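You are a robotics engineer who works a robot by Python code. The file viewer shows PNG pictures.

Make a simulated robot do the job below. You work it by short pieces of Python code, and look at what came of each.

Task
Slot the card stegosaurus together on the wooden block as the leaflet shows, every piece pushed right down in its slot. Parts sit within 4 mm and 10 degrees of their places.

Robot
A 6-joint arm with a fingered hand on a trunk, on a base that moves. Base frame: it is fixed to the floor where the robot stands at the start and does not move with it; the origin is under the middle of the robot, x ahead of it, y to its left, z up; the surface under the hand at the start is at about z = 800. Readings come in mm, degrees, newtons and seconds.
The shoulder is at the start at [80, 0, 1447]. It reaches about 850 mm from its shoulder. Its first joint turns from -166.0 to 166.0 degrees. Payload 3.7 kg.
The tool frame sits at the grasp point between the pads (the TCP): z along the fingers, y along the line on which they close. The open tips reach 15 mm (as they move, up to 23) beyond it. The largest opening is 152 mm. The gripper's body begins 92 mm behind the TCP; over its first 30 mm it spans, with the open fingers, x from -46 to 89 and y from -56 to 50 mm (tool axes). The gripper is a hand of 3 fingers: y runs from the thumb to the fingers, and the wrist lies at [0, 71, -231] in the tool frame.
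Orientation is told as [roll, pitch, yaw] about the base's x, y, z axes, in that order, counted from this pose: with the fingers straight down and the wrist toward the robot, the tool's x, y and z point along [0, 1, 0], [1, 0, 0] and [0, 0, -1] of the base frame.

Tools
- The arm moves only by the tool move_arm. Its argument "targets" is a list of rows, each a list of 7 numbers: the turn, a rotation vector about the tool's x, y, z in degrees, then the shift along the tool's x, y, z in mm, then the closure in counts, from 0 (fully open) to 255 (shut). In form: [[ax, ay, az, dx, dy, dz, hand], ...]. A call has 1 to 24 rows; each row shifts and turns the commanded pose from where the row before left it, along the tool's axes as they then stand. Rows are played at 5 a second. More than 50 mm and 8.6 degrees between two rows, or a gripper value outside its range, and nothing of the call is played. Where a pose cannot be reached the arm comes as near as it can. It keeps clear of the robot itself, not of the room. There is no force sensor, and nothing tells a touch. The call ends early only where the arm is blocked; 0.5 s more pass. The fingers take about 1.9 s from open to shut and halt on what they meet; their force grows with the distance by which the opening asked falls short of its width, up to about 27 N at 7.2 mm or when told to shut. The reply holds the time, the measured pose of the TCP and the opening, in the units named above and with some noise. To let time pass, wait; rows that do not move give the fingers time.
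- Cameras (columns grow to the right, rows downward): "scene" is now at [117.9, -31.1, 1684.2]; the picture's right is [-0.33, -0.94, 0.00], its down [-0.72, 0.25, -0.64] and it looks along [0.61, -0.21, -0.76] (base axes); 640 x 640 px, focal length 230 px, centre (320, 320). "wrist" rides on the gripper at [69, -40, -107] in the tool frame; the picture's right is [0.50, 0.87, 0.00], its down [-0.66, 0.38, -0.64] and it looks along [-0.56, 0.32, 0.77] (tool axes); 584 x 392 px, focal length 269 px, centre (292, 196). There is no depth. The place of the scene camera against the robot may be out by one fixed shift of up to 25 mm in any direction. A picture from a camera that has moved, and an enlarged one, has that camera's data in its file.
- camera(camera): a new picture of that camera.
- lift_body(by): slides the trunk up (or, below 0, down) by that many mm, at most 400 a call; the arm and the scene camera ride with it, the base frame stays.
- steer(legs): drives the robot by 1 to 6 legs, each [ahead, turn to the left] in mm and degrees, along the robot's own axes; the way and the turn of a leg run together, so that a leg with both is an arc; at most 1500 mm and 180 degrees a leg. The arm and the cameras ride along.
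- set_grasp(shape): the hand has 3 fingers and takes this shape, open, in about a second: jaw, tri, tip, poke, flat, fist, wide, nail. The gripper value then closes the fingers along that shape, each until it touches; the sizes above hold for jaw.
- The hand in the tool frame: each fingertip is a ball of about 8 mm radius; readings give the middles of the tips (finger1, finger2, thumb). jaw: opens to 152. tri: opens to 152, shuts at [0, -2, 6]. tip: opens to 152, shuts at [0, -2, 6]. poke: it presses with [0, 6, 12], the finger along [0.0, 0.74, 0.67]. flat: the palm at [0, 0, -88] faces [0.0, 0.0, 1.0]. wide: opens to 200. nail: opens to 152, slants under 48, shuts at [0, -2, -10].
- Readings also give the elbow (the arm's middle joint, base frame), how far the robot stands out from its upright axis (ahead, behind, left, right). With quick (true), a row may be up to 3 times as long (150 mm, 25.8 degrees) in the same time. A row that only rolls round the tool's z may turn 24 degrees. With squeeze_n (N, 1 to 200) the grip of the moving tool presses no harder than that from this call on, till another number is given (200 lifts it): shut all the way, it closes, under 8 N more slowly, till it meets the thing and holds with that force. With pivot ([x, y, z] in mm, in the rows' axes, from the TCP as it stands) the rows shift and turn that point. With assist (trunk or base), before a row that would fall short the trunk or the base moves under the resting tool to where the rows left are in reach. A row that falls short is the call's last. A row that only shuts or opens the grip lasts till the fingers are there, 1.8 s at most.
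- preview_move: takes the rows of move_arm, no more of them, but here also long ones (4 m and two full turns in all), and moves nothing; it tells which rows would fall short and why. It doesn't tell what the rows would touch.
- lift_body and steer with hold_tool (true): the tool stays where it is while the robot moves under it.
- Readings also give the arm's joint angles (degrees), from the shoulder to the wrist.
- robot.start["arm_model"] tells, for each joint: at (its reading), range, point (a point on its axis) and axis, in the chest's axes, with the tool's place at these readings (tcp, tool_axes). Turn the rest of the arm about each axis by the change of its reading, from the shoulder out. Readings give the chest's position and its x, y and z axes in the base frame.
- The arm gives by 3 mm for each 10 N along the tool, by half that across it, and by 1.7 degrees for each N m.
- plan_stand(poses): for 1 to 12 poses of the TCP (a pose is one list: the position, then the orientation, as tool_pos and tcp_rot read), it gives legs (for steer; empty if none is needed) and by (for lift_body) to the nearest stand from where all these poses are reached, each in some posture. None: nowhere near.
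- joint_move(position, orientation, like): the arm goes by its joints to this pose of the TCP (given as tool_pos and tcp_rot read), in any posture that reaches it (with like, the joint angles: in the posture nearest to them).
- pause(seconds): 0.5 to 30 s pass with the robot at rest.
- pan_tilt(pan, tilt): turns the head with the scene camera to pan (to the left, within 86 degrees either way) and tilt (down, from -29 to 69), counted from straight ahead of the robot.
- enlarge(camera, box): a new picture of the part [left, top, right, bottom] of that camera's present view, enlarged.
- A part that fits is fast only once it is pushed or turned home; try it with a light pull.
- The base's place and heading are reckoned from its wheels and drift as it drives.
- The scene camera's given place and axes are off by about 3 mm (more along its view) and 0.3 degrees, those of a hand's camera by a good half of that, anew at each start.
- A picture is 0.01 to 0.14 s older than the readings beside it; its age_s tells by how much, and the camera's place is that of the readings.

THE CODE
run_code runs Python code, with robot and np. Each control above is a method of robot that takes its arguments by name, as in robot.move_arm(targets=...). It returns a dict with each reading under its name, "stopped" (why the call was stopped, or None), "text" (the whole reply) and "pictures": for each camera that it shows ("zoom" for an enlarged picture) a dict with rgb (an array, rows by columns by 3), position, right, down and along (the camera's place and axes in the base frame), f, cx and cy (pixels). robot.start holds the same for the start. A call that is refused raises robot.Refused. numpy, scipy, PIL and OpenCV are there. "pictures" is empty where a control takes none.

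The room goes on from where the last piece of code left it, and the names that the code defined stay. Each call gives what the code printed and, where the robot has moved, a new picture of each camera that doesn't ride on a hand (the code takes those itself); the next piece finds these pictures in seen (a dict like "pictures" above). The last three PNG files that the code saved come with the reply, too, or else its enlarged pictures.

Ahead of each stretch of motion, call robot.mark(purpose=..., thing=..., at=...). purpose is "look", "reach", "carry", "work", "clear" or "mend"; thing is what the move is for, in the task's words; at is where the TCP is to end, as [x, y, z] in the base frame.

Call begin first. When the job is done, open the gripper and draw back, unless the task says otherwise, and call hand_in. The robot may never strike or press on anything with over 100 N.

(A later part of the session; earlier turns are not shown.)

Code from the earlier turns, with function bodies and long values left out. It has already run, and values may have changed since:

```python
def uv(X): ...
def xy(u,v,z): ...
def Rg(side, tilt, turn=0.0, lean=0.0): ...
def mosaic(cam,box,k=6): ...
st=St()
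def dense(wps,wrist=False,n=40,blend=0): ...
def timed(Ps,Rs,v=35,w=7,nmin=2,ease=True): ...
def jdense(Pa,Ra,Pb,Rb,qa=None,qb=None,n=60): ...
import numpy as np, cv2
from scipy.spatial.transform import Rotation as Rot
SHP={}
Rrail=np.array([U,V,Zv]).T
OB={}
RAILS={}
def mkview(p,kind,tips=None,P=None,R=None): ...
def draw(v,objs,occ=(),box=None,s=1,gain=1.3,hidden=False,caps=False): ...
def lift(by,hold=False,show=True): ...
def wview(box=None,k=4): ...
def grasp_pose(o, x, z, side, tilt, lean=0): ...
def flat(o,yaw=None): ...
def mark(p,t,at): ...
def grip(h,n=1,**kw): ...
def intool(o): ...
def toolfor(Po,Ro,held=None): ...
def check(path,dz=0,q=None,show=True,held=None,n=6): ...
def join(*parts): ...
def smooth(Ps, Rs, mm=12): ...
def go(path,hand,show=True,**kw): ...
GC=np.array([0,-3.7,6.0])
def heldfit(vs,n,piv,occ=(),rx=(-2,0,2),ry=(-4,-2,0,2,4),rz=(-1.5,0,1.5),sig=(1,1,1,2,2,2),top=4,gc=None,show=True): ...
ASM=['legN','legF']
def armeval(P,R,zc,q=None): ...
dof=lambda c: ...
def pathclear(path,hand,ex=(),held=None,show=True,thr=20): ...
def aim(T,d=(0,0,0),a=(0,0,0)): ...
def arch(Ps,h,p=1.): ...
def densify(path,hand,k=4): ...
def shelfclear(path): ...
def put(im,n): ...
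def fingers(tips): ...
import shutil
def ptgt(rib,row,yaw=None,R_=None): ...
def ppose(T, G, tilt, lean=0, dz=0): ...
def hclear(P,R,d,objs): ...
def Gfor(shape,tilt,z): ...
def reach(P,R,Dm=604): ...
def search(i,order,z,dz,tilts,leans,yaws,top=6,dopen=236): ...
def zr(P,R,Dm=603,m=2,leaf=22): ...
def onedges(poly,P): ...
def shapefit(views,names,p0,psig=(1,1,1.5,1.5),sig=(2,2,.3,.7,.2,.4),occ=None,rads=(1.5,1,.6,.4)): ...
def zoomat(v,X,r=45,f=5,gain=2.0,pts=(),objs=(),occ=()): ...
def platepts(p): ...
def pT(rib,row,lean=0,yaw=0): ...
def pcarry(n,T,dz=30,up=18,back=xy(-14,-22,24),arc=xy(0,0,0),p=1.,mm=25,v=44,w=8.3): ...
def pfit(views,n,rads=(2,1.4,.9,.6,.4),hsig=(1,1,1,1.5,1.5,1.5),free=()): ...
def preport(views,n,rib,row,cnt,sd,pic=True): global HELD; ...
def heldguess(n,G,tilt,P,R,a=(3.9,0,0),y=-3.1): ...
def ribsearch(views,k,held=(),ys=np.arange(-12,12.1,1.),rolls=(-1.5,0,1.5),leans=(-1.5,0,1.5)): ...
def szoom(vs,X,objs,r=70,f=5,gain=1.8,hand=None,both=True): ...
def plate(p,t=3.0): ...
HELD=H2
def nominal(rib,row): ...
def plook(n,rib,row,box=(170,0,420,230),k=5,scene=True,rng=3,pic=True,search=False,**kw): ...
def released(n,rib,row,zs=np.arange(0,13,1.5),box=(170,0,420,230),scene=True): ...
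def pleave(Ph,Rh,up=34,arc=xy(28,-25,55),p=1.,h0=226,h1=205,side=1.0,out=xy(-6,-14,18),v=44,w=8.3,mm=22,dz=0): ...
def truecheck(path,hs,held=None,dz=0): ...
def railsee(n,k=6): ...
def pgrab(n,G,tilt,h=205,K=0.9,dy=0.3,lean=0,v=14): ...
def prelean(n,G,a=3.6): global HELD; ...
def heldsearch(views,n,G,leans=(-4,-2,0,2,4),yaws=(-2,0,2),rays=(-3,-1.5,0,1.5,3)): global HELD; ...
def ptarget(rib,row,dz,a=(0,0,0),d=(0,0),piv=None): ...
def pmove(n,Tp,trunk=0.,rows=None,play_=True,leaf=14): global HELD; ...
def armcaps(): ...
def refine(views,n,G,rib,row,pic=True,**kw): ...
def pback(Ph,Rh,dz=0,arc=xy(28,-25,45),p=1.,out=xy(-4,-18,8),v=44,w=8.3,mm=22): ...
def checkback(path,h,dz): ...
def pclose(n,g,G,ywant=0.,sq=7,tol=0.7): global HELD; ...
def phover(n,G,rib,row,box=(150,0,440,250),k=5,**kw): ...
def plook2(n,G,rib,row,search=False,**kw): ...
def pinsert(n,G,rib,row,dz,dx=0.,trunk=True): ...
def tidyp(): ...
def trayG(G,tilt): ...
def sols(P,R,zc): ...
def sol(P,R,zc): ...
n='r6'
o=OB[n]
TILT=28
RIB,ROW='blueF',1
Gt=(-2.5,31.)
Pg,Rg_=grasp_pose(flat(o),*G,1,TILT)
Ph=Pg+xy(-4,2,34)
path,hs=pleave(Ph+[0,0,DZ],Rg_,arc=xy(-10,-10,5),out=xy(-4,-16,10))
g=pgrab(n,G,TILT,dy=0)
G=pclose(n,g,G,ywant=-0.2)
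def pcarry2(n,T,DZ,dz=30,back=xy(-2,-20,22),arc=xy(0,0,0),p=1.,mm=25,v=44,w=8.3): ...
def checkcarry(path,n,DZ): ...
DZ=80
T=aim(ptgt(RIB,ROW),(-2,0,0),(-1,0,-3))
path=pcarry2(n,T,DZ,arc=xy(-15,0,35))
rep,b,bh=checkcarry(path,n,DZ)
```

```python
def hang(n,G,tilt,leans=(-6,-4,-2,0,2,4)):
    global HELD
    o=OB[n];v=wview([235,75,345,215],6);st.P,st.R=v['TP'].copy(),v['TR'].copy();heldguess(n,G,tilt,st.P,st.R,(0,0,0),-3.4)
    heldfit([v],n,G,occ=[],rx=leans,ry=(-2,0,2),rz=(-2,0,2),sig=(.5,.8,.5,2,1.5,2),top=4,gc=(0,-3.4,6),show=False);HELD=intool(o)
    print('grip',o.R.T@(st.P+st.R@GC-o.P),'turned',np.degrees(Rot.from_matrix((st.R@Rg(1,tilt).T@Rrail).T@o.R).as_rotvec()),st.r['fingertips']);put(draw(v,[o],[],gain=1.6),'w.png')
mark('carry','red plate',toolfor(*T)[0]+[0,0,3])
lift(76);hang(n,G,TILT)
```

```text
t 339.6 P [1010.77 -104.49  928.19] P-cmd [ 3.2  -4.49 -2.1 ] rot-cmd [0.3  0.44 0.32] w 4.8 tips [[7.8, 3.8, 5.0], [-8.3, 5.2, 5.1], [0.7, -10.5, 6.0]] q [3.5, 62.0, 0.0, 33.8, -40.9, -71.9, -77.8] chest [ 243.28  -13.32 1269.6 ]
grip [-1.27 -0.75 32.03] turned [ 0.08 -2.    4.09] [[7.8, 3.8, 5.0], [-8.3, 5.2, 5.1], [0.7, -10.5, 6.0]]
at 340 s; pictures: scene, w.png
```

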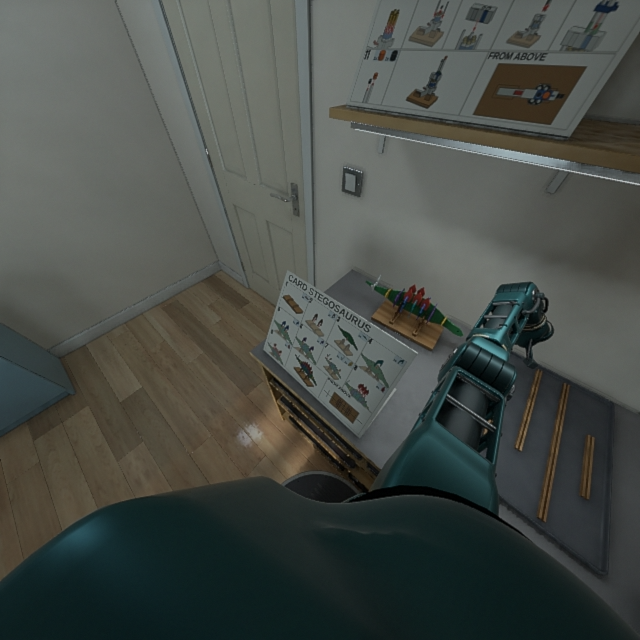

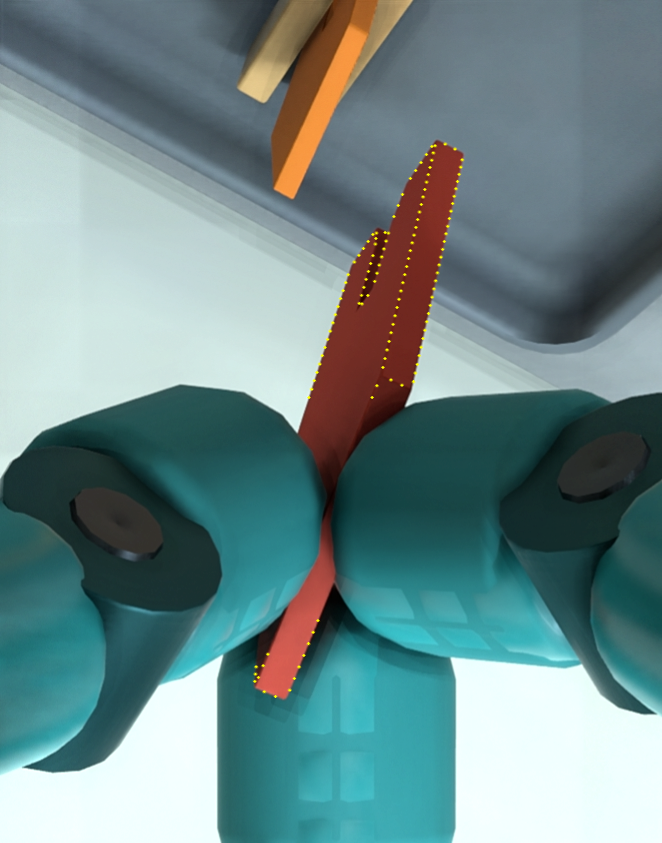

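```python
G=(-1.3,32.)
T=aim(ptgt(RIB,ROW),(-2,0,0),(-1.5,-1,-0.5))
path=pcarry2(n,T,0,arc=xy(-15,0,35));rep,b,bh=checkcarry(path,n,0)
assert rep[:,4].max()==0 and rep[:,3].max()<603 and rep[:,5].min()>28 and all(c[0]>5 for c in bh.values())
r=go(path,255)
views,G=phover(n,G,RIB,ROW)
```

```text
rows 14 maxD 589.7 viol 0.0 leaf 39 wall 65 elbowz 1040 jump 9
  hand {'r3': (19.4, 55, 0)} | piece {'blueF': (6.9, 55), 'r5': (9.2, 55), 'body': (14.1, 55)}
[54. 53. 51. 49. 48. 47. 46. 46. 46. 46. 47. 48. 43. 39.] [ 985.  131. 1006.  584.    0.   39.   65. 1070.   -3.   64.   45.   18.  -64. -165.] shelf 74.10773042380674
t 342.9 P [ 986.58  127.53 1004.42] P-cmd [ 1.67 -3.52 -1.18] rot-cmd [0.52 0.84 0.15] w 5.5 tips [[8.5, 4.6, 4.6], [-8.3, 5.2, 5.1], [0.7, -10.5, 6.0]] q [-2.3, 65.7, 0.0, 41.9, 19.2, -62.8, -166.2] chest [ 243.16  -13.24 1269.5 ]
scene shift at objects [-0.43  4.02 -0.37]
held scores [12.7, 12.7, 12.7, 12.7, 12.6, 11.0] grip [-0.97 -0.92 32.03] turned [ 0.27 -2.63  3.85]
fit (3082, 3264) view [-2.7   1.5   0.76] [-0.08 -0.44 -0.21] P-cmd [-0.14 -1.99 -0.85] body [ 0.   -0.04  0.39] [-0.35  0.17 -0.69]
  ribs {'purN': (np.float64(0.1), [0.3, 0.3, -2.1]), 'blueN': (np.float64(0.1), [0.2, 0.2, -0.1]), 'teal': (np.float64(0.0), [0.2, 0.0, 3.9]), 'blueF': (np.float64(0.2), [0.3, -0.2, -1.7]), 'purF': (np.float64(0.1), [0.3, 0.0, 3.5])}
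  REL [-3.71  0.47 28.69] [-0.93 -2.31 -0.76] sd [0.12 0.23 0.17 0.14 0.31 0.19] grip [-0.96 -0.92 32.05]
  to nominal [-4.65  0.32 28.92] [-1.17 -2.59 -0.76]
at 343 s; pictures: scene, w.png
```

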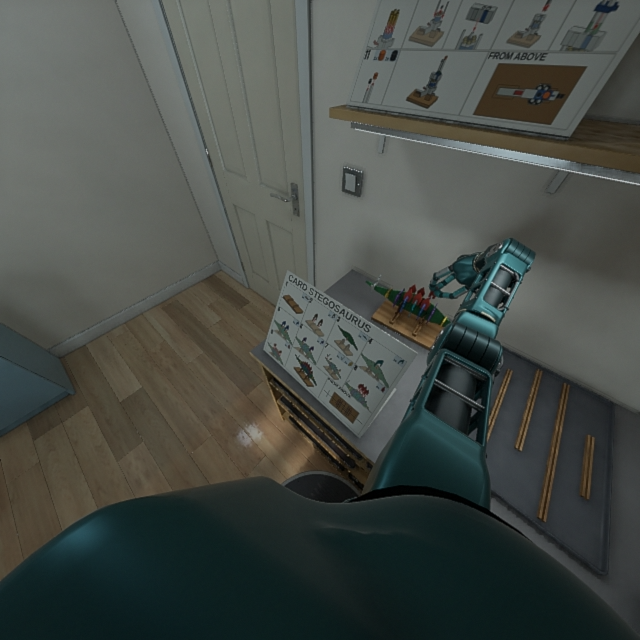

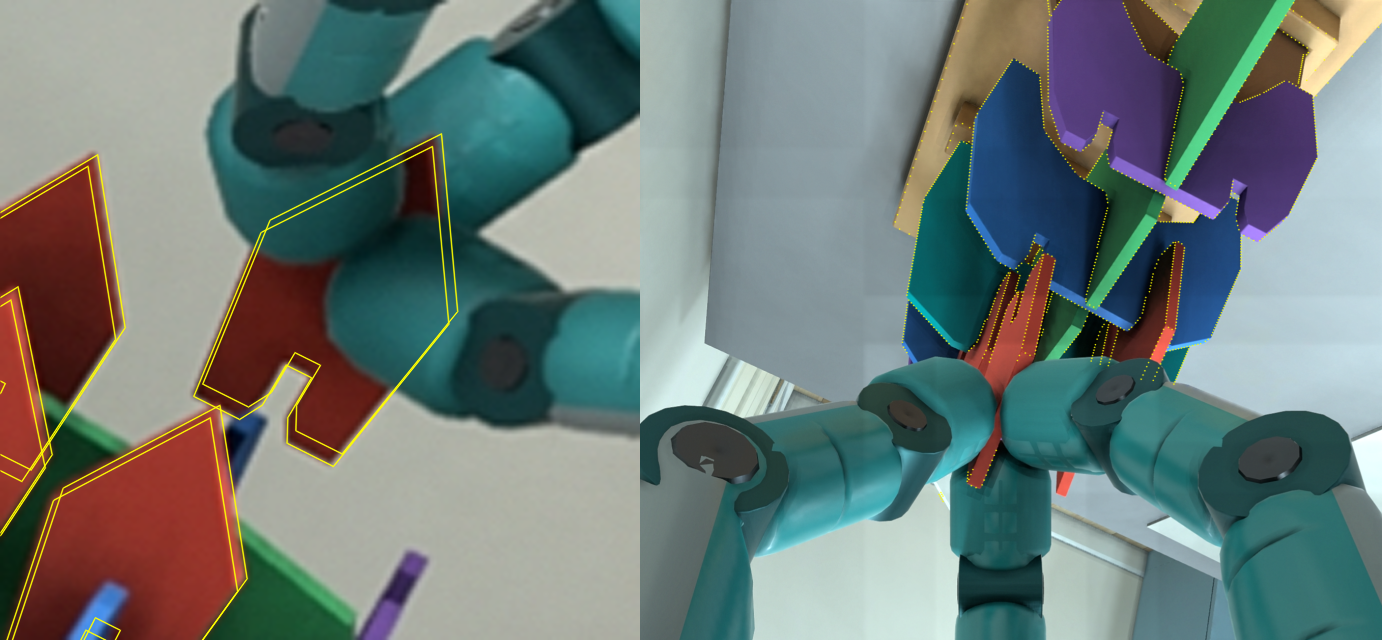

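```python
pmove(n,ptarget(RIB,ROW,15.,(0,-1,0),d=(0.2,0)))
views=plook2(n,G,RIB,ROW)
```

```text
rows 4 maxD 591.5 viol 0.0 leaf 42 wall 63 elbowz 1077 jump 1
  shift [  1.07   4.8  -13.51] turn 1.8 end: D 593 margin 5.0 leaf 44 hand (13.0, 'r3', 0)
t 344.2 P [988.92 132.67 992.53] P-cmd [ 2.93 -3.18  0.44] rot-cmd [0.51 0.7  0.1 ] w 5.1 tips [[8.5, 4.6, 4.6], [-8.3, 5.2, 5.1], [0.7, -10.5, 6.0]] q [-2.9, 68.0, 0.0, 34.7, 19.1, -59.1, -168.3] chest [ 243.14  -13.15 1269.5 ]
scene shift at objects [-0.32  4.11 -0.22]
fit (2937, 3131) view [-2.43  0.1  -0.04] [ 0.   -0.33 -0.02] P-cmd [ 0.92 -3.06  0.19] body [-0.09  0.02  0.48] [-0.13  0.23 -0.6 ]
  ribs {'purN': (np.float64(0.1), [0.4, 0.4, -2.0]), 'blueN': (np.float64(0.0), [0.4, -0.0, -0.1]), 'teal': (np.float64(0.1), [0.3, -0.0, 4.1]), 'blueF': (np.float64(0.3), [0.3, 0.4, -2.5]), 'purF': (np.float64(0.1), [0.4, 0.1, 3.5])}
  REL [-0.47 -0.46 15.9 ] [-1.16 -1.07  0.05] sd [0.12 0.2  0.19 0.14 0.3  0.18] grip [-1.1  -0.95 32.24]
  to nominal [-1.6  -1.08 16.04] [-0.72 -1.41  0.04]
at 344 s; pictures: scene, w.png
```

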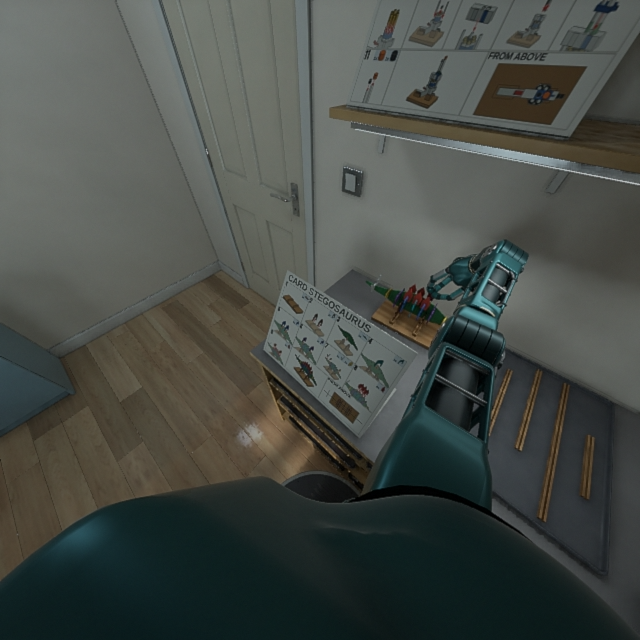

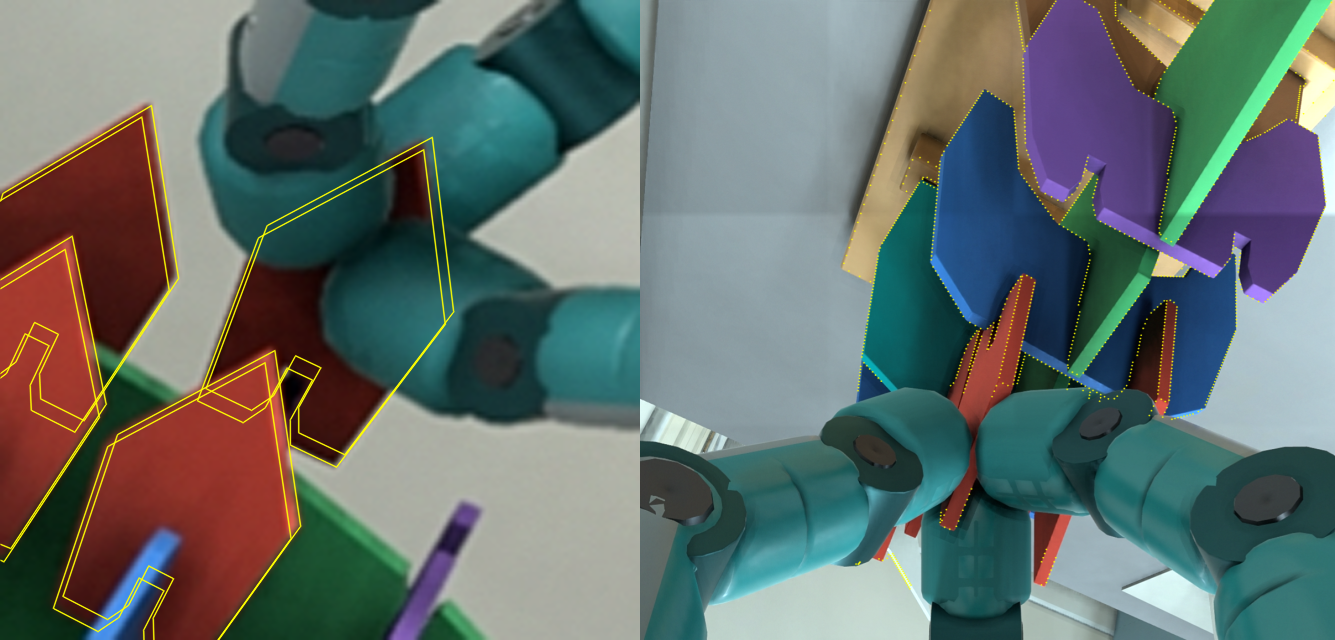

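```python
views,ok=pinsert(n,G,RIB,ROW,3,dx=0.3);print(ok)
if ok:
    shutil.copy('w.png','w0.png');mark('clear','red plate',st.Pc+[0,0,45]);r=grip(232);views=released(n,RIB,ROW)
```

```text
rows 1 maxD 591.0 viol 0.0 leaf 41 wall 64 elbowz 1076 jump 0
  shift [-0.56  0.77  0.  ] turn 0.0 end: D 593 margin 4.7 leaf 36 hand (7.8, 'body', 0)
t 345.9 P [988.41 130.73 978.58] P-cmd [ 2.98 -5.89 -0.61] rot-cmd [0.43 0.72 0.13] w 4.9 tips [[8.5, 4.6, 4.6], [-8.3, 5.2, 5.1], [0.7, -10.5, 6.0]] q [-2.9, 68.0, 0.0, 34.4, 19.1, -58.8, -168.4] chest [ 242.13  -14.18 1258.8 ]
scene shift at objects [ 0.05  4.21 -0.41]
fit (2808, 3050) view [-2.29  1.98  0.97] [-0.02 -0.21 -0.06] P-cmd [ 1.04 -3.9   0.19] body [-0.15  0.94  0.41] [ 0.87  0.39 -0.61]
  ribs {'purN': (np.float64(0.1), [0.4, 0.5, -2.0]), 'blueN': (np.float64(-0.0), [0.4, 0.0, -0.0]), 'teal': (np.float64(0.0), [0.4, -0.1, 4.2]), 'blueF': (np.float64(0.2), [0.2, 0.3, -3.8]), 'purF': (np.float64(0.0), [0.4, 0.0, 3.5])}
  REL [-0.2  -0.14  3.22] [-1.98 -1.08 -0.17] sd [0.16 0.22 0.22 0.16 0.34 0.23] grip [-1.32 -0.98 32.32]
  to nominal [-1.6  -0.58  3.32] [-1.71 -1.31 -0.17]
True
t 347.3 P [988.48 130.74 978.46] P-cmd [ 3.05 -5.89 -0.72] rot-cmd [0.41 0.74 0.13] w 13.7 tips [[13.3, 6.6, 5.9], [-13.2, 7.1, 5.6], [-0.1, -15.0, 6.2]] q [-2.9, 67.9, 0.0, 34.5, 19.1, -58.9, -168.4] chest [ 242.54  -14.19 1258.7 ]
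scene shift at objects [-2.99  3.49  1.37]
fit (2852, 3082) view [-1.43  1.53  0.54] [ 0.12 -0.03 -0.02] P-cmd [ 1.7  -4.21  0.02] body [-0.1  0.6  0.5] [-0.03  0.29 -0.56]
  ribs {'purN': (np.float64(0.1), [0.4, 0.5, -2.0]), 'blueN': (np.float64(-0.1), [0.4, 0.2, -0.1]), 'teal': (np.float64(0.1), [0.3, -0.1, 4.2]), 'blueF': (np.float64(0.1), [0.3, 0.2, -3.7]), 'purF': (np.float64(-0.1), [0.4, 0.0, 3.4])}
scores [9.7, 9.7, 9.7, 9.7] r6 REL [-0.15  0.21 -0.18] [-0.28  0.15  0.5 ] to nominal [-1.64 -0.19 -0.09] [-0.12 -0.14  0.5 ]
at 347 s; pictures: scene, w0.png, w.png, s.png
```

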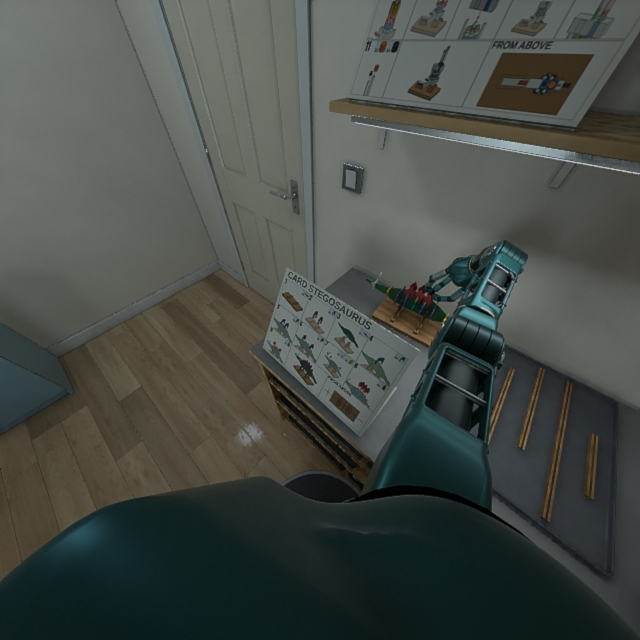

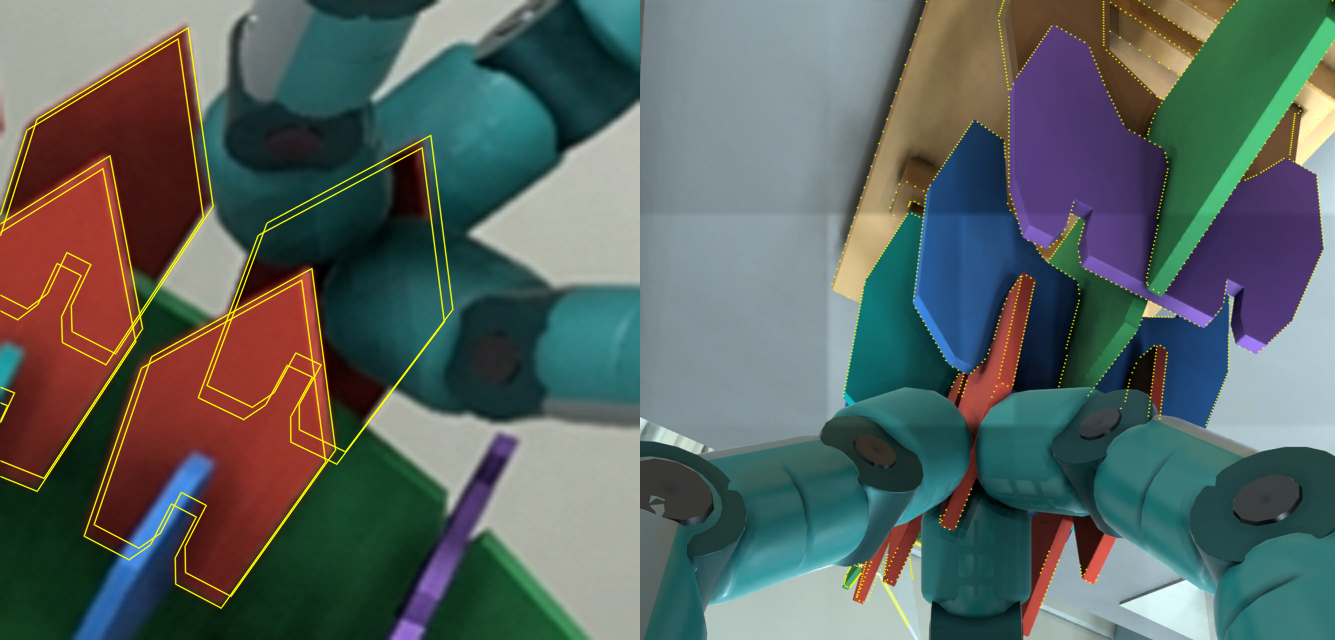

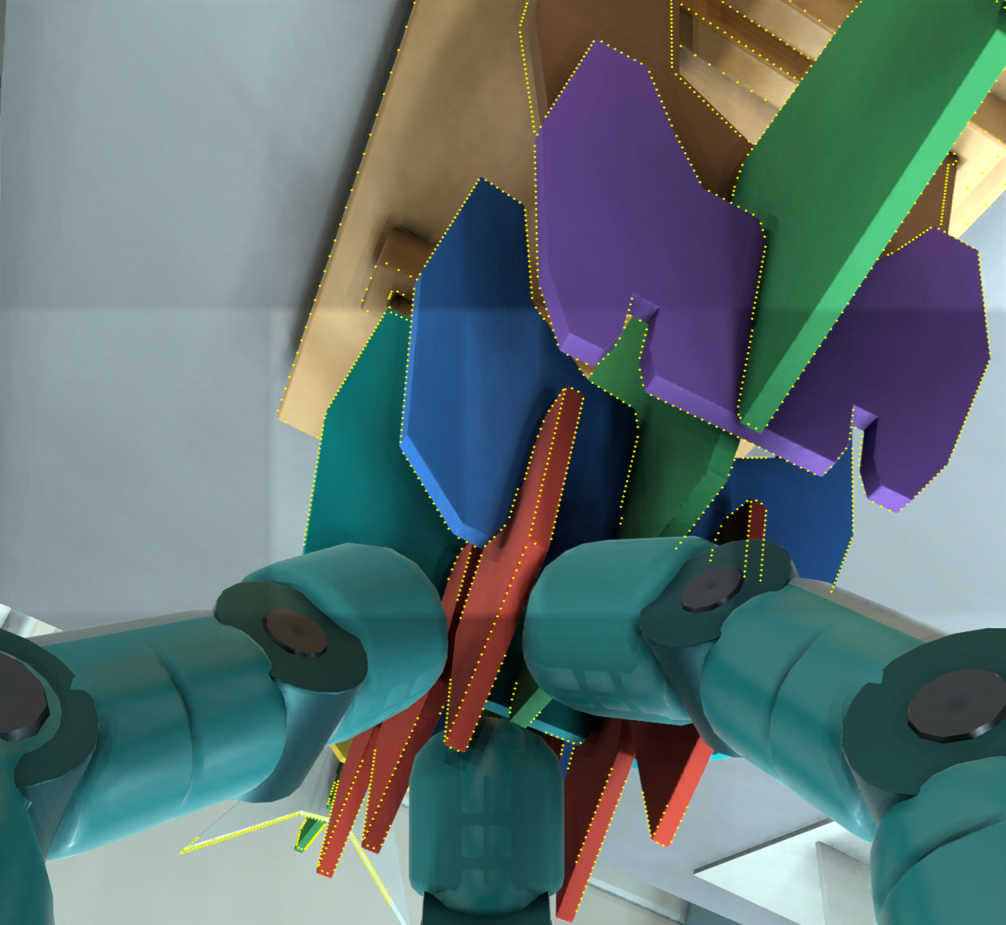

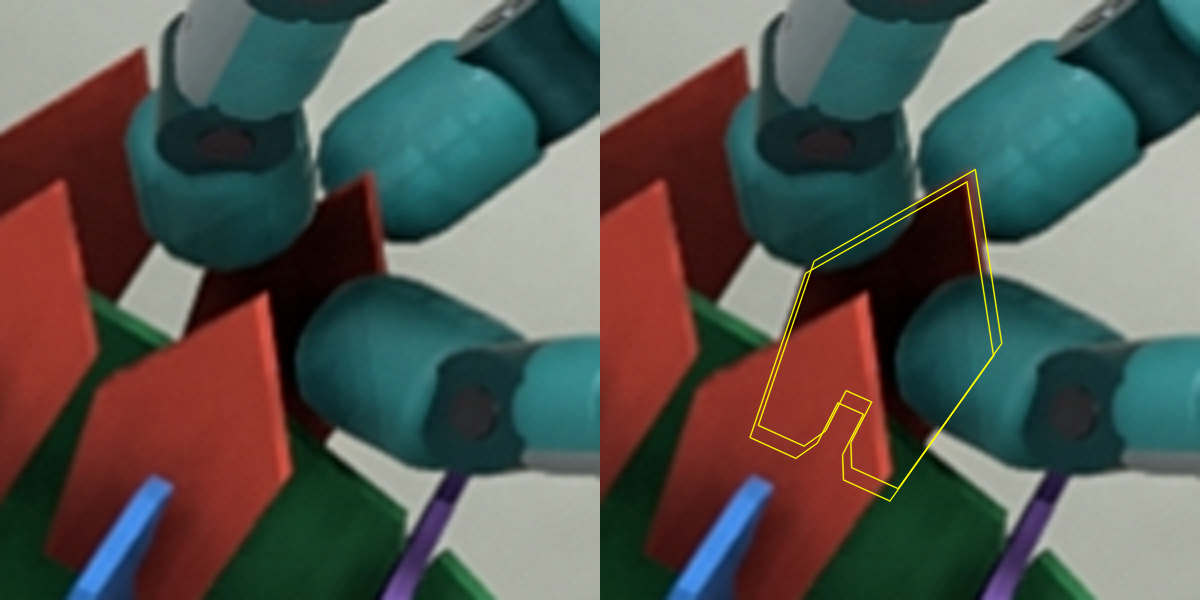

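```python
tidyp();objs={k:OB[k] for k in ASM}
def osearch(rib,row,z,dz,tilts,leans,yaws,top=2,dopen=236,Dm=603,j7=-171,extra={}):
    ob={**objs,**extra};print(rib,row,'z',z,'dz',dz)
    for t in tilts:
        m,x=Gfor(SHP['orange'],t,z);out=[]
        for y in yaws:
            for lean in leans:
                T=aim(ptgt(rib,row),a=(0,0,y));P,R=ppose(T,(x,z),t,lean,dz)
                ok=[(zc,s) for zc in range(1180,1380,15) for s in [sol(P,R,zc)] if s[0]<=Dm and s[1]>=22 and s[2]>=j7]
                if not ok: continue
                a=hclear(P,R,8,ob);b=hclear(P,R,dof(dopen),ob);out.append((round(min(a[0],b[0]+.5)-.12*abs(y)-.12*abs(lean-1),1),y,lean,a,b,(ok[0][0],ok[-1][0])))
        out.sort(key=lambda x:-x[0])
        for o_ in out[:top]: print('   tilt',t,'x',x,'m',round(m,1),o_)
osearch('purF',-1,22.5,7,(6,14,24,35),(0,2),(0,-2,-4,-6),top=1)
osearch('purF',1,22.5,7,(6,14,24,35),(0,2,4),(0,-2,-4,-6),top=1)
osearch('purN',-1,22.5,7,(0,6,14,24,35),(0,2,4),(-3,0,3),top=1)
osearch('purN',1,22.5,9,(-4,0,4,8,12,16,24),(2,3,4,5,6,7,8),(0,3,6),top=2)
```

```text
purF -1 z 22.5 dz 7
   tilt 6 x -0.75 m -1.5 (0.9, -2, 2, (2.1, 'r3', 30), (0.8, 'r3', 30), (1315, 1375))
   tilt 14 x -1.5 m -1.4 (1.9, -2, 2, (3.0, 'r3', 30), (1.8, 'r3', 30), (1300, 1330))
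   tilt 24 x -2.5 m -1.1 (3.8, 0, 2, (3.9, 'body', 60), (3.4, 'body', 60), (1180, 1240))
   tilt 35 x -3.75 m -0.5 (3.6, 0, 0, (3.7, 'purF', 0), (3.4, 'body', 60), (1180, 1225))
purF 1 z 22.5 dz 7
   tilt 6 x -0.75 m -1.5 (-1.5, -2, 0, (-1.1, 'r6', 30), (-1.1, 'body', 30), (1210, 1240))
   tilt 14 x -1.5 m -1.4 (-0.2, -2, 2, (0.2, 'r6', 30), (0.3, 'body', 30), (1240, 1270))
   tilt 24 x -2.5 m -1.1 (1.2, -2, 2, (1.6, 'r6', 30), (1.5, 'r6', 30), (1180, 1210))
   tilt 35 x -3.75 m -0.5 (-0.2, -2, 2, (1.2, 'body', 0), (-0.3, 'body', 0), (1180, 1180))
purN -1 z 22.5 dz 7
   tilt 0 x 0.0 m -1.5 (1.4, -3, 4, (2.1, 'r1', 1), (2.0, 'r1', 0), (1240, 1300))
   tilt 6 x -0.75 m -1.5 (0.8, -3, 4, (1.5, 'r1', 1), (1.8, 'r1', 0), (1270, 1345))
   tilt 14 x -1.5 m -1.4 (0.3, -3, 4, (1.0, 'r1', 2), (1.7, 'r1', 0), (1300, 1375))
   tilt 24 x -2.5 m -1.1 (-0.1, -3, 4, (0.6, 'r1', 3), (1.7, 'r1', 0), (1330, 1375))
   tilt 35 x -3.75 m -0.5 (-0.9, -3, 4, (-0.2, 'r4', 75), (-0.6, 'r4', 75), (1345, 1360))
purN 1 z 22.5 dz 9
   tilt 0 x 0.0 m -1.5 (-4.5, 6, 8, (-2.0, 'r1', 14), (-3.4, 'body', 0), (1225, 1240))
   tilt 0 x 0.0 m -1.5 (-5.3, 3, 8, (-3.2, 'r1', 14), (-4.6, 'r1', 13), (1210, 1225))
   tilt 4 x -0.5 m -1.5 (-4.7, 3, 7, (-2.8, 'r1', 14), (-4.1, 'body', 0), (1210, 1240))
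   tilt 4 x -0.5 m -1.5 (-5.0, 6, 7, (-1.1, 'r1', 14), (-4.1, 'body', 0), (1225, 1240))
   tilt 8 x -1.0 m -1.5 (-4.7, 0, 6, (-3.5, 'r1', 14), (-4.6, 'body', 0), (1225, 1240))
   tilt 8 x -1.0 m -1.5 (-5.1, 0, 7, (-4.3, 'r1', 14), (-4.9, 'r1', 13), (1240, 1270))
   tilt 12 x -1.25 m -1.4 (-5.2, 0, 5, (-2.4, 'r1', 14), (-5.2, 'body', 0), (1225, 1240))
   tilt 12 x -1.25 m -1.4 (-5.4, 3, 5, (-1.6, 'body', 0), (-5.1, 'body', 0), (1225, 1225))
   tilt 16 x -1.75 m -1.3 (-5.6, 0, 4, (-1.9, 'body', 0), (-5.7, 'body', 0), (1225, 1240))
   tilt 16 x -1.75 m -1.3 (-5.8, 3, 4, (-2.0, 'r2', 20), (-5.6, 'body', 0), (1210, 1210))
   tilt 24 x -2.5 m -1.1 (-8.7, 3, 4, (-7.3, 'r2', 21), (-8.5, 'r2', 21), (1240, 1240))
   tilt 24 x -2.5 m -1.1 (-9.7, 0, 3, (-7.9, 'r2', 21), (-10.0, 'r2', 20), (1240, 1240))
at 347 s; pictures: none, as the robot has not moved
```

```python
n='o4';o=OB[n];o.P=xy(1058,-109,813.8);RIB,ROW='purF',-1
for t in (34,35,36,37):
    Gt=(Gfor(SHP['orange'],t,22.5)[1],22.5);G=trayG(Gt,t);Pg,Rg_=grasp_pose(flat(o),*G,1,t)
    print(t,Gt,[(zc,sol(Pg,Rg_,zc)[:2]) for zc in (1060,1090,1120,1150)],[(zc,sol(*ppose(aim(ptgt(RIB,ROW),a=(0,0,-1)),Gt,t,0.5,6),zc)) for zc in (1190,1220,1250)])
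print(st.r['text'])
```

```text
34 (np.float64(-3.5), 22.5) [(1060, (np.float64(599.5), 40)), (1090, (np.float64(601.6), 41)), (1120, (np.float64(605.1), 41)), (1150, (np.float64(610.0870168465772), 0))] [(1190, (np.float64(565.1), 46, np.float64(-167.0), 57)), (1220, (np.float64(567.9), 48, np.float64(-169.0), 55)), (1250, (np.float64(572.3), 52, np.float64(-171.4), 53))]
35 (np.float64(-3.75), 22.5) [(1060, (np.float64(596.0), 40)), (1090, (np.float64(598.1), 41)), (1120, (np.float64(601.8), 41)), (1150, (np.float64(606.9), 43))] [(1190, (np.float64(565.5), 48, np.float64(-167.1), 57)), (1220, (np.float64(568.4), 50, np.float64(-169.1), 55)), (1250, (np.float64(573.0), 54, np.float64(-171.6), 52))]
36 (np.float64(-3.75), 22.5) [(1060, (np.float64(592.7), 40)), (1090, (np.float64(595.0), 41)), (1120, (np.float64(598.8), 41)), (1150, (np.float64(604.1), 42))] [(1190, (np.float64(565.9), 50, np.float64(-167.1), 56)), (1220, (np.float64(569.0), 52, np.float64(-169.3), 55)), (1250, (np.float64(573.7), 56, np.float64(-171.8), 52))]
37 (np.float64(-3.75), 22.5) [(1060, (np.float64(589.5), 40)), (1090, (np.float64(591.9), 41)), (1120, (np.float64(595.9), 41)), (1150, (np.float64(601.3), 42))] [(1190, (np.float64(566.4), 51, np.float64(-167.1), 56)), (1220, (np.float64(569.6), 54, np.float64(-169.4), 54)), (1250, (np.float64(574.4), 58, np.float64(-172.1), 52))]
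t: 347.3
tool_pos: [993.9, -75.7, 979.8]
tcp_rot: [-26.5, 0.7, 166.9]
width: 13.7
shape: jaw
fingertips: [[13.3, 6.6, 5.9], [-13.2, 7.1, 5.6], [-0.1, -15.0, 6.2]]
joint angles: [-2.9, 67.9, 0.0, 34.5, 19.1, -58.9, -168.4]
elbow: [640.5, -121.8, 1162.3]
joints allow a turn about the tool's z of: [30.0, 0.0]
trunk travel left (down, up): [-618.0, 222.0]
robot x, y, heading: [237.4, -61.6, -10.7]
stands out: [811.0, 268.0, 304.0, 304.0]
chest position: [234.4, -63.9, 1258.7]
chest axes: [[0.9824, -0.1867, -0.0001], [0.1867, 0.9824, 0.0], [0.0001, 0.0, 1.0]]
head pan, tilt: [40.0, 50.1]
at 347 s; pictures: none, as the robot has not moved
```

```python
TILT=36;Gt=(-3.75,22.5);G=trayG(Gt,TILT);print(G)
Pg,Rg_=grasp_pose(flat(o),*G,1,TILT);Ph=Pg+xy(-6,3,30);DZ=st.chest[2]-1118
path,hs=pleave(Ph+[0,0,DZ-8],Rg_,arc=xy(-10,0,0),out=xy(-2,-16,6),up=32);DZ-=8
rep,b,bh=truecheck(path,hs);print(np.round(rep[:,5]),np.round(rep[:,3]),hs,[uv(p[0]).round().tolist() for p in path],shelfclear(path))
print(sol(Ph,Rg_,st.chest[2]-DZ),sol(Pg,Rg_,st.chest[2]-DZ),hclear(Ph,Rg_,dof(205),OB),hclear(Pg,Rg_,dof(205),{**OB,**RAILS}))
```

```text
(np.float64(-5.055523499571897), np.float64(24.129603753084027))
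  rows 15 maxD 589.6 viol 0.0 leaf 35 wall 35 elbowz 1059 jump 7
  hand {'r6': (2.3, 0, 0), 'r5': (6.9, 0, 30), 'body': (9.3, 0, 0), 'r3': (10.0, 0, 0), 'blueF': (12.9, 0, 0), 'r2': (13.0, 0, 30)} | piece 
[35. 42. 42. 42. 42. 43. 45. 47. 49. 52. 55. 59. 63. 65. 62.] [590. 585. 581. 579. 577. 576. 576. 576. 577. 578. 580. 583. 585. 588. 590.] [226, 226, 205, 205, 205, 205, 205, 205, 205, 205, 205, 205, 205, 205, 205] [[985.0, 137.0, 993.0], [983.0, 122.0, 1014.0], [983.0, 103.0, 1012.0], [984.0, 89.0, 1009.0], [987.0, 74.0, 1006.0], [990.0, 58.0, 1004.0], [996.0, 41.0, 1003.0], [1002.0, 22.0, 1003.0], [1009.0, 3.0, 1004.0], [1016.0, -18.0, 1006.0], [1024.0, -39.0, 1009.0], [1032.0, -62.0, 1015.0], [1039.0, -85.0, 1021.0], [1043.0, -102.0, 1019.0], [1043.0, -102.0, 1005.0]] 83.32991544414199
(np.float64(589.6), 39, np.float64(-78.9), 41) (np.float64(599.8), 41, np.float64(-73.2), 32) (22.9, 'o4', 0) (7.1, 'o4', 0)
at 347 s; pictures: none, as the robot has not moved
```

```python
mark('reach','orange plate',Pg)
r=go(path,hs,show=False);lift(-DZ)
g=railsee(n)
```

```text
t 353.3 P [1047.74 -105.62  872.51] P-cmd [ 4.33 -3.32 -0.27] rot-cmd [0.43 0.32 0.5 ] w 28.0 tips [[19.9, 12.2, 6.3], [-20.3, 12.4, 6.1], [0.2, -23.6, 7.9]] q [3.7, 67.8, 0.0, 36.1, -40.3, -71.7, -77.9] chest [ 242.49  -12.98 1126.8 ]
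o4 [1059.26 -108.33  814.39] rot [ 0.02  0.02 -0.15] sd [0.88 0.26 0.6  0.13 0.2  0.22] [(0, 103, 109)]
grip point [-8.   -0.93 53.22] P-cmd [ 4.33 -3.32 -0.27]
at 353 s; pictures: scene, w.png
```

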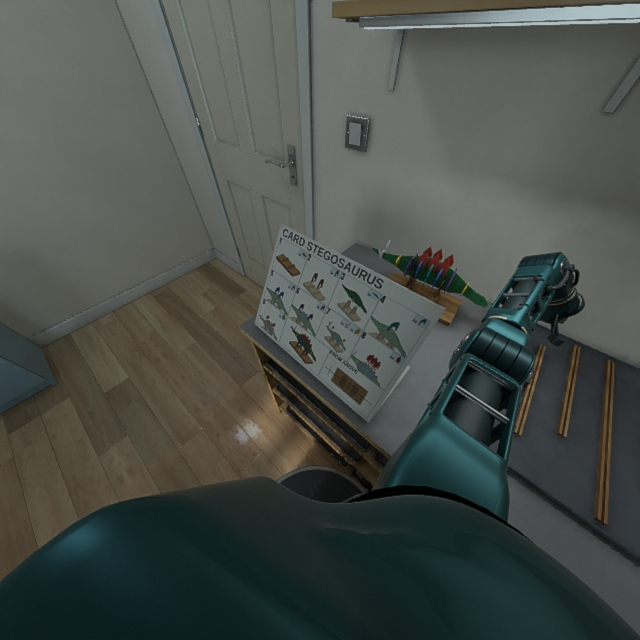

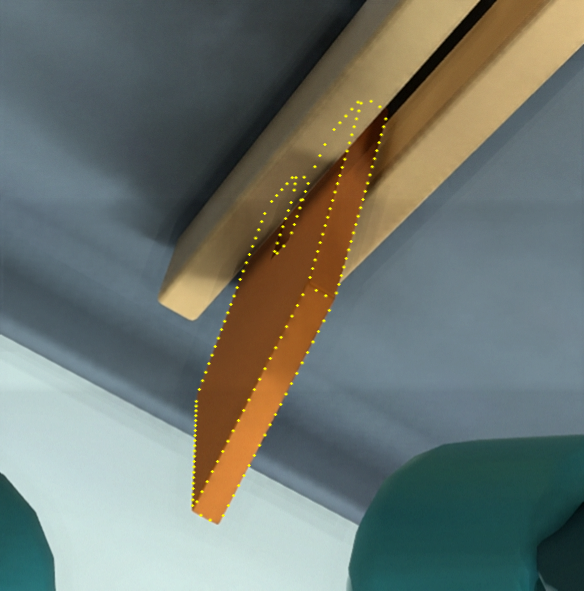

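```python
g=pgrab(n,G,TILT,dy=0)
```

```text
rows 3 maxD 597.1 viol 0.0 leaf 38 wall 31 elbowz 934 jump 2
  hand {'o4': (7.0, 2, 0), 'floor': (11.0, 2, 0)} | piece 
o4 [1059.93 -107.6   815.18] rot [ 0.02  0.03 -0.06] sd [0.86 0.26 0.4  0.14 0.2  0.22] [(0, 100, 111)]
grip point [-3.91 -0.42 22.16] P-cmd [ 5.72 -2.75 -1.38]
at 354 s; pictures: scene, w.png
```

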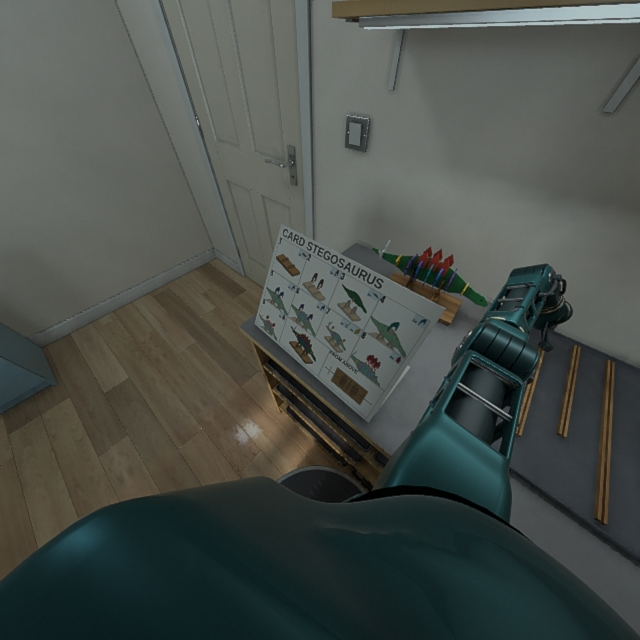

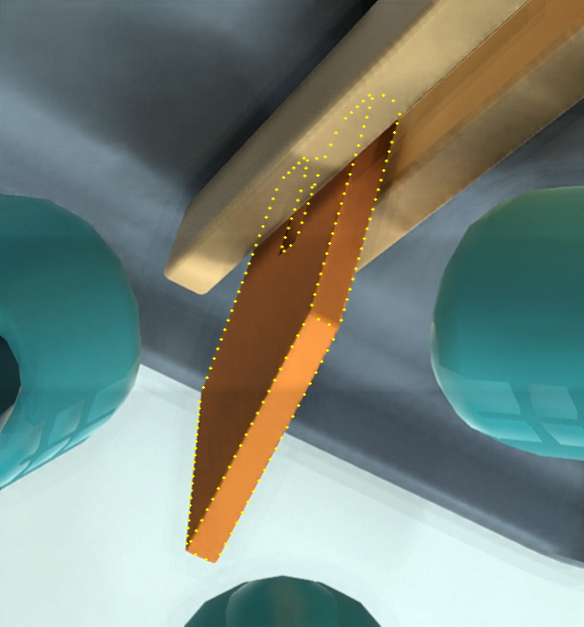

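```python
G=pclose(n,g,(-4.5,23.2),ywant=-0.2,tol=0.5);print(G);shutil.copy('w.png','w0.png')
```

```text
trim [-0.59  0.    1.04]
t 355.8 P [1050.94 -105.73  842.26] P-cmd [ 4.74 -4.09 -2.39] rot-cmd [0.47 0.36 0.41] w 4.1 tips [[7.2, 5.0, 5.7], [-8.7, 4.7, 5.9], [0.3, -10.4, 6.4]] q [3.7, 68.8, 0.0, 27.6, -42.2, -66.0, -72.6] chest [ 242.92  -13.09 1126.8 ]
scores [4.11, 4.1, 3.98] grip in tool [-0.04 -2.24  5.92] turned [-0.65 -0.1   1.25]
grip point [-4.51 -1.45 23.08] [-0.63 -0.07  1.19]
(np.float64(-2.4590598591730584), np.float64(22.228058260773846))
at 356 s; pictures: scene, w.png, w0.png
```

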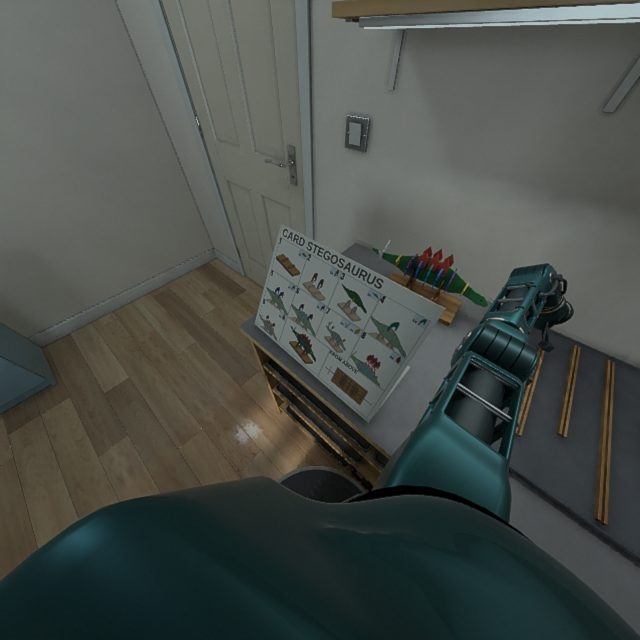

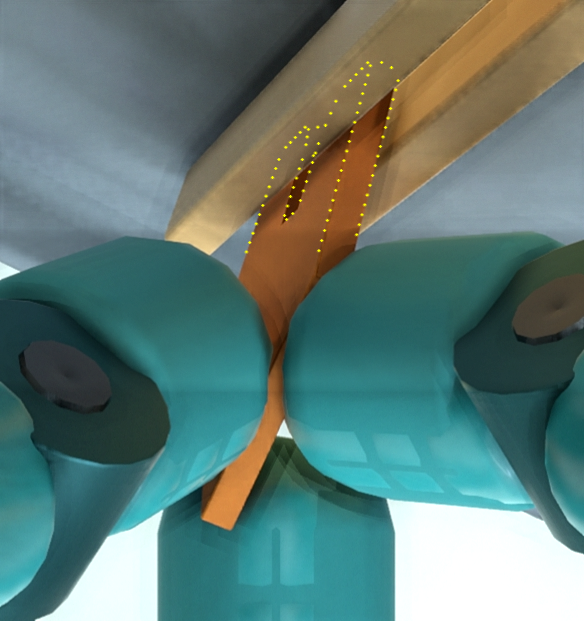

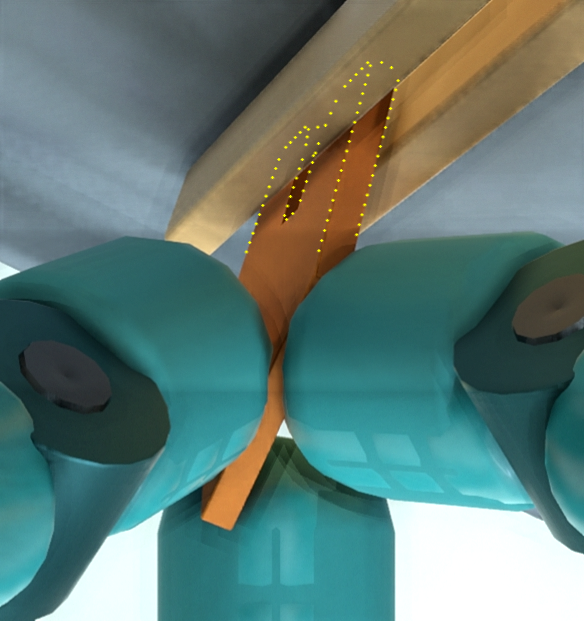

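```python
def slim(v):
    if v['kind']!='scene':
        for i,r_ in ((0,10.4),(3,7.0),(6,10.4)): a,b,_=v['caps'][i];v['caps'][i]=(a,b,r_)
    return v
def setcaps(v,P,R): v['caps']=[(P+R@a,P+R@b,r+0.7) for a,b,r in fingers(v['tips'])]+v['caps'][9:];slim(v)
def wview(box=None,k=4):
    p=st.w if box is None else mosaic('wrist',box,k)
    return slim(mkview(p,'wrist',st.r['fingertips']))
T=aim(ptgt(RIB,ROW),(-2,0,0),(0,0,-1))
mark('carry','orange plate',toolfor(*T)[0]+[0,0,6])
lift(92);G=(-3.5,22.6);hang(n,G,TILT)
```

```text
t 357.4 P [1051.2  -106.45  933.27] P-cmd [ 5.   -4.81 -3.38] rot-cmd [0.41 0.62 0.33] w 4.5 tips [[7.7, 3.1, 4.5], [-7.3, 5.2, 4.6], [0.3, -10.4, 6.4]] q [3.6, 69.2, 0.0, 27.2, -42.2, -66.3, -72.6] chest [ 241.73  -13.24 1217.4 ]
grip [-3.07 -1.13 22.94] turned [ 0.25 -2.48  5.53] [[7.7, 3.1, 4.5], [-7.3, 5.2, 4.6], [0.3, -10.4, 6.4]]
at 357 s; pictures: scene, w.png
```

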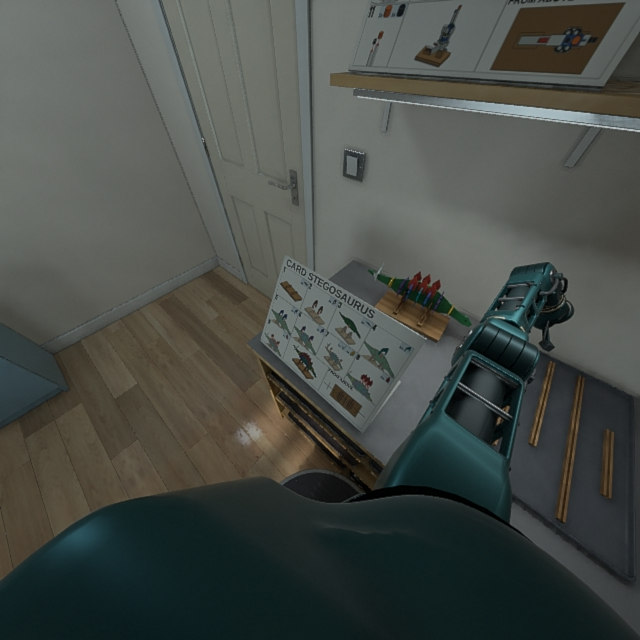

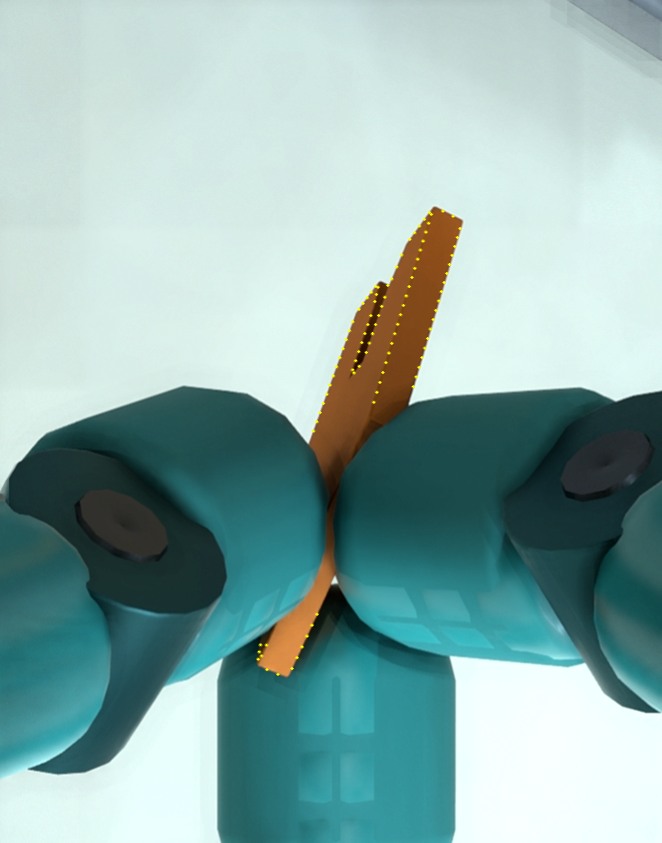

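```python
G=(-3.1,22.9)
T=aim(ptgt(RIB,ROW),(-3,0,0),(0,-1,1))
path=pcarry2(n,T,0,dz=31,arc=xy(-10,0,25),back=xy(0,-20,18));rep,b,bh=checkcarry(path,n,0);print([uv(p[0]).round().tolist() for p in path])
assert rep[:,4].max()==0 and rep[:,3].max()<603 and rep[:,5].min()>25 and all(c[0]>5 for c in bh.values())
r=go(path,255)
views,G=phover(n,G,RIB,ROW)
```

```text
rows 14 maxD 594.6 viol 0.0 leaf 47 wall 36 elbowz 997 jump 9
  hand {'r3': (17.9, 55, 30)} | piece {'purF': (8.2, 55), 'r3': (10.0, 55), 'body': (13.4, 55)}
[49. 49. 50. 51. 52. 53. 54. 55. 56. 57. 58. 59. 53. 47.] [ 956.   96.  987.  560.    0.   47.   93.  997.    3.   60.   59.   27.  -75. -163.] shelf 110.09412553886739
[[1043.0, -94.0, 938.0], [1035.0, -79.0, 941.0], [1025.0, -57.0, 946.0], [1015.0, -37.0, 954.0], [1005.0, -17.0, 962.0], [996.0, 0.0, 969.0], [988.0, 16.0, 977.0], [980.0, 30.0, 983.0], [974.0, 42.0, 989.0], [968.0, 53.0, 994.0], [963.0, 62.0, 998.0], [959.0, 71.0, 1002.0], [956.0, 86.0, 996.0], [956.0, 96.0, 987.0]]
t 360.7 P [961.7   91.89 989.06] P-cmd [ 5.77 -4.1   2.07] rot-cmd [0.36 0.49 0.23] w 4.5 tips [[7.7, 5.2, 4.7], [-7.3, 5.2, 4.6], [0.3, -10.4, 6.4]] q [3.9, 61.9, 0.0, 55.9, 27.9, -74.5, -164.3] chest [ 241.31  -13.22 1217.4 ]
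scene shift at objects [-1.28  4.03  0.18]
held scores [13.3, 13.3, 13.2, 13.2, 13.2, 13.2] grip [-2.08 -1.25 22.86] turned [-0.05 -3.34  5.15]
fit (3033, 3248) view [-3.    1.15  0.02] [-0.01 -0.34 -0.26] P-cmd [ 3.6  -2.79  1.86] body [-0.    0.14  0.41] [-0.33  0.2  -0.72]
  ribs {'purN': (np.float64(0.1), [0.3, 0.6, -2.0]), 'blueN': (np.float64(0.1), [0.3, 0.0, -0.1]), 'teal': (np.float64(0.1), [0.3, -0.1, 4.1]), 'blueF': (np.float64(0.1), [0.2, 0.1, -3.5]), 'purF': (np.float64(0.3), [0.3, 0.0, 3.5])}
  REL [-6.34 -3.82 32.3 ] [ 0.16 -2.69  0.75] sd [0.12 0.22 0.16 0.17 0.47 0.22] grip [-2.   -1.24 22.93]
  to nominal [-7.99 -3.81 32.54] [ 0.18 -3.01  0.75]
at 361 s; pictures: scene, w.png
```

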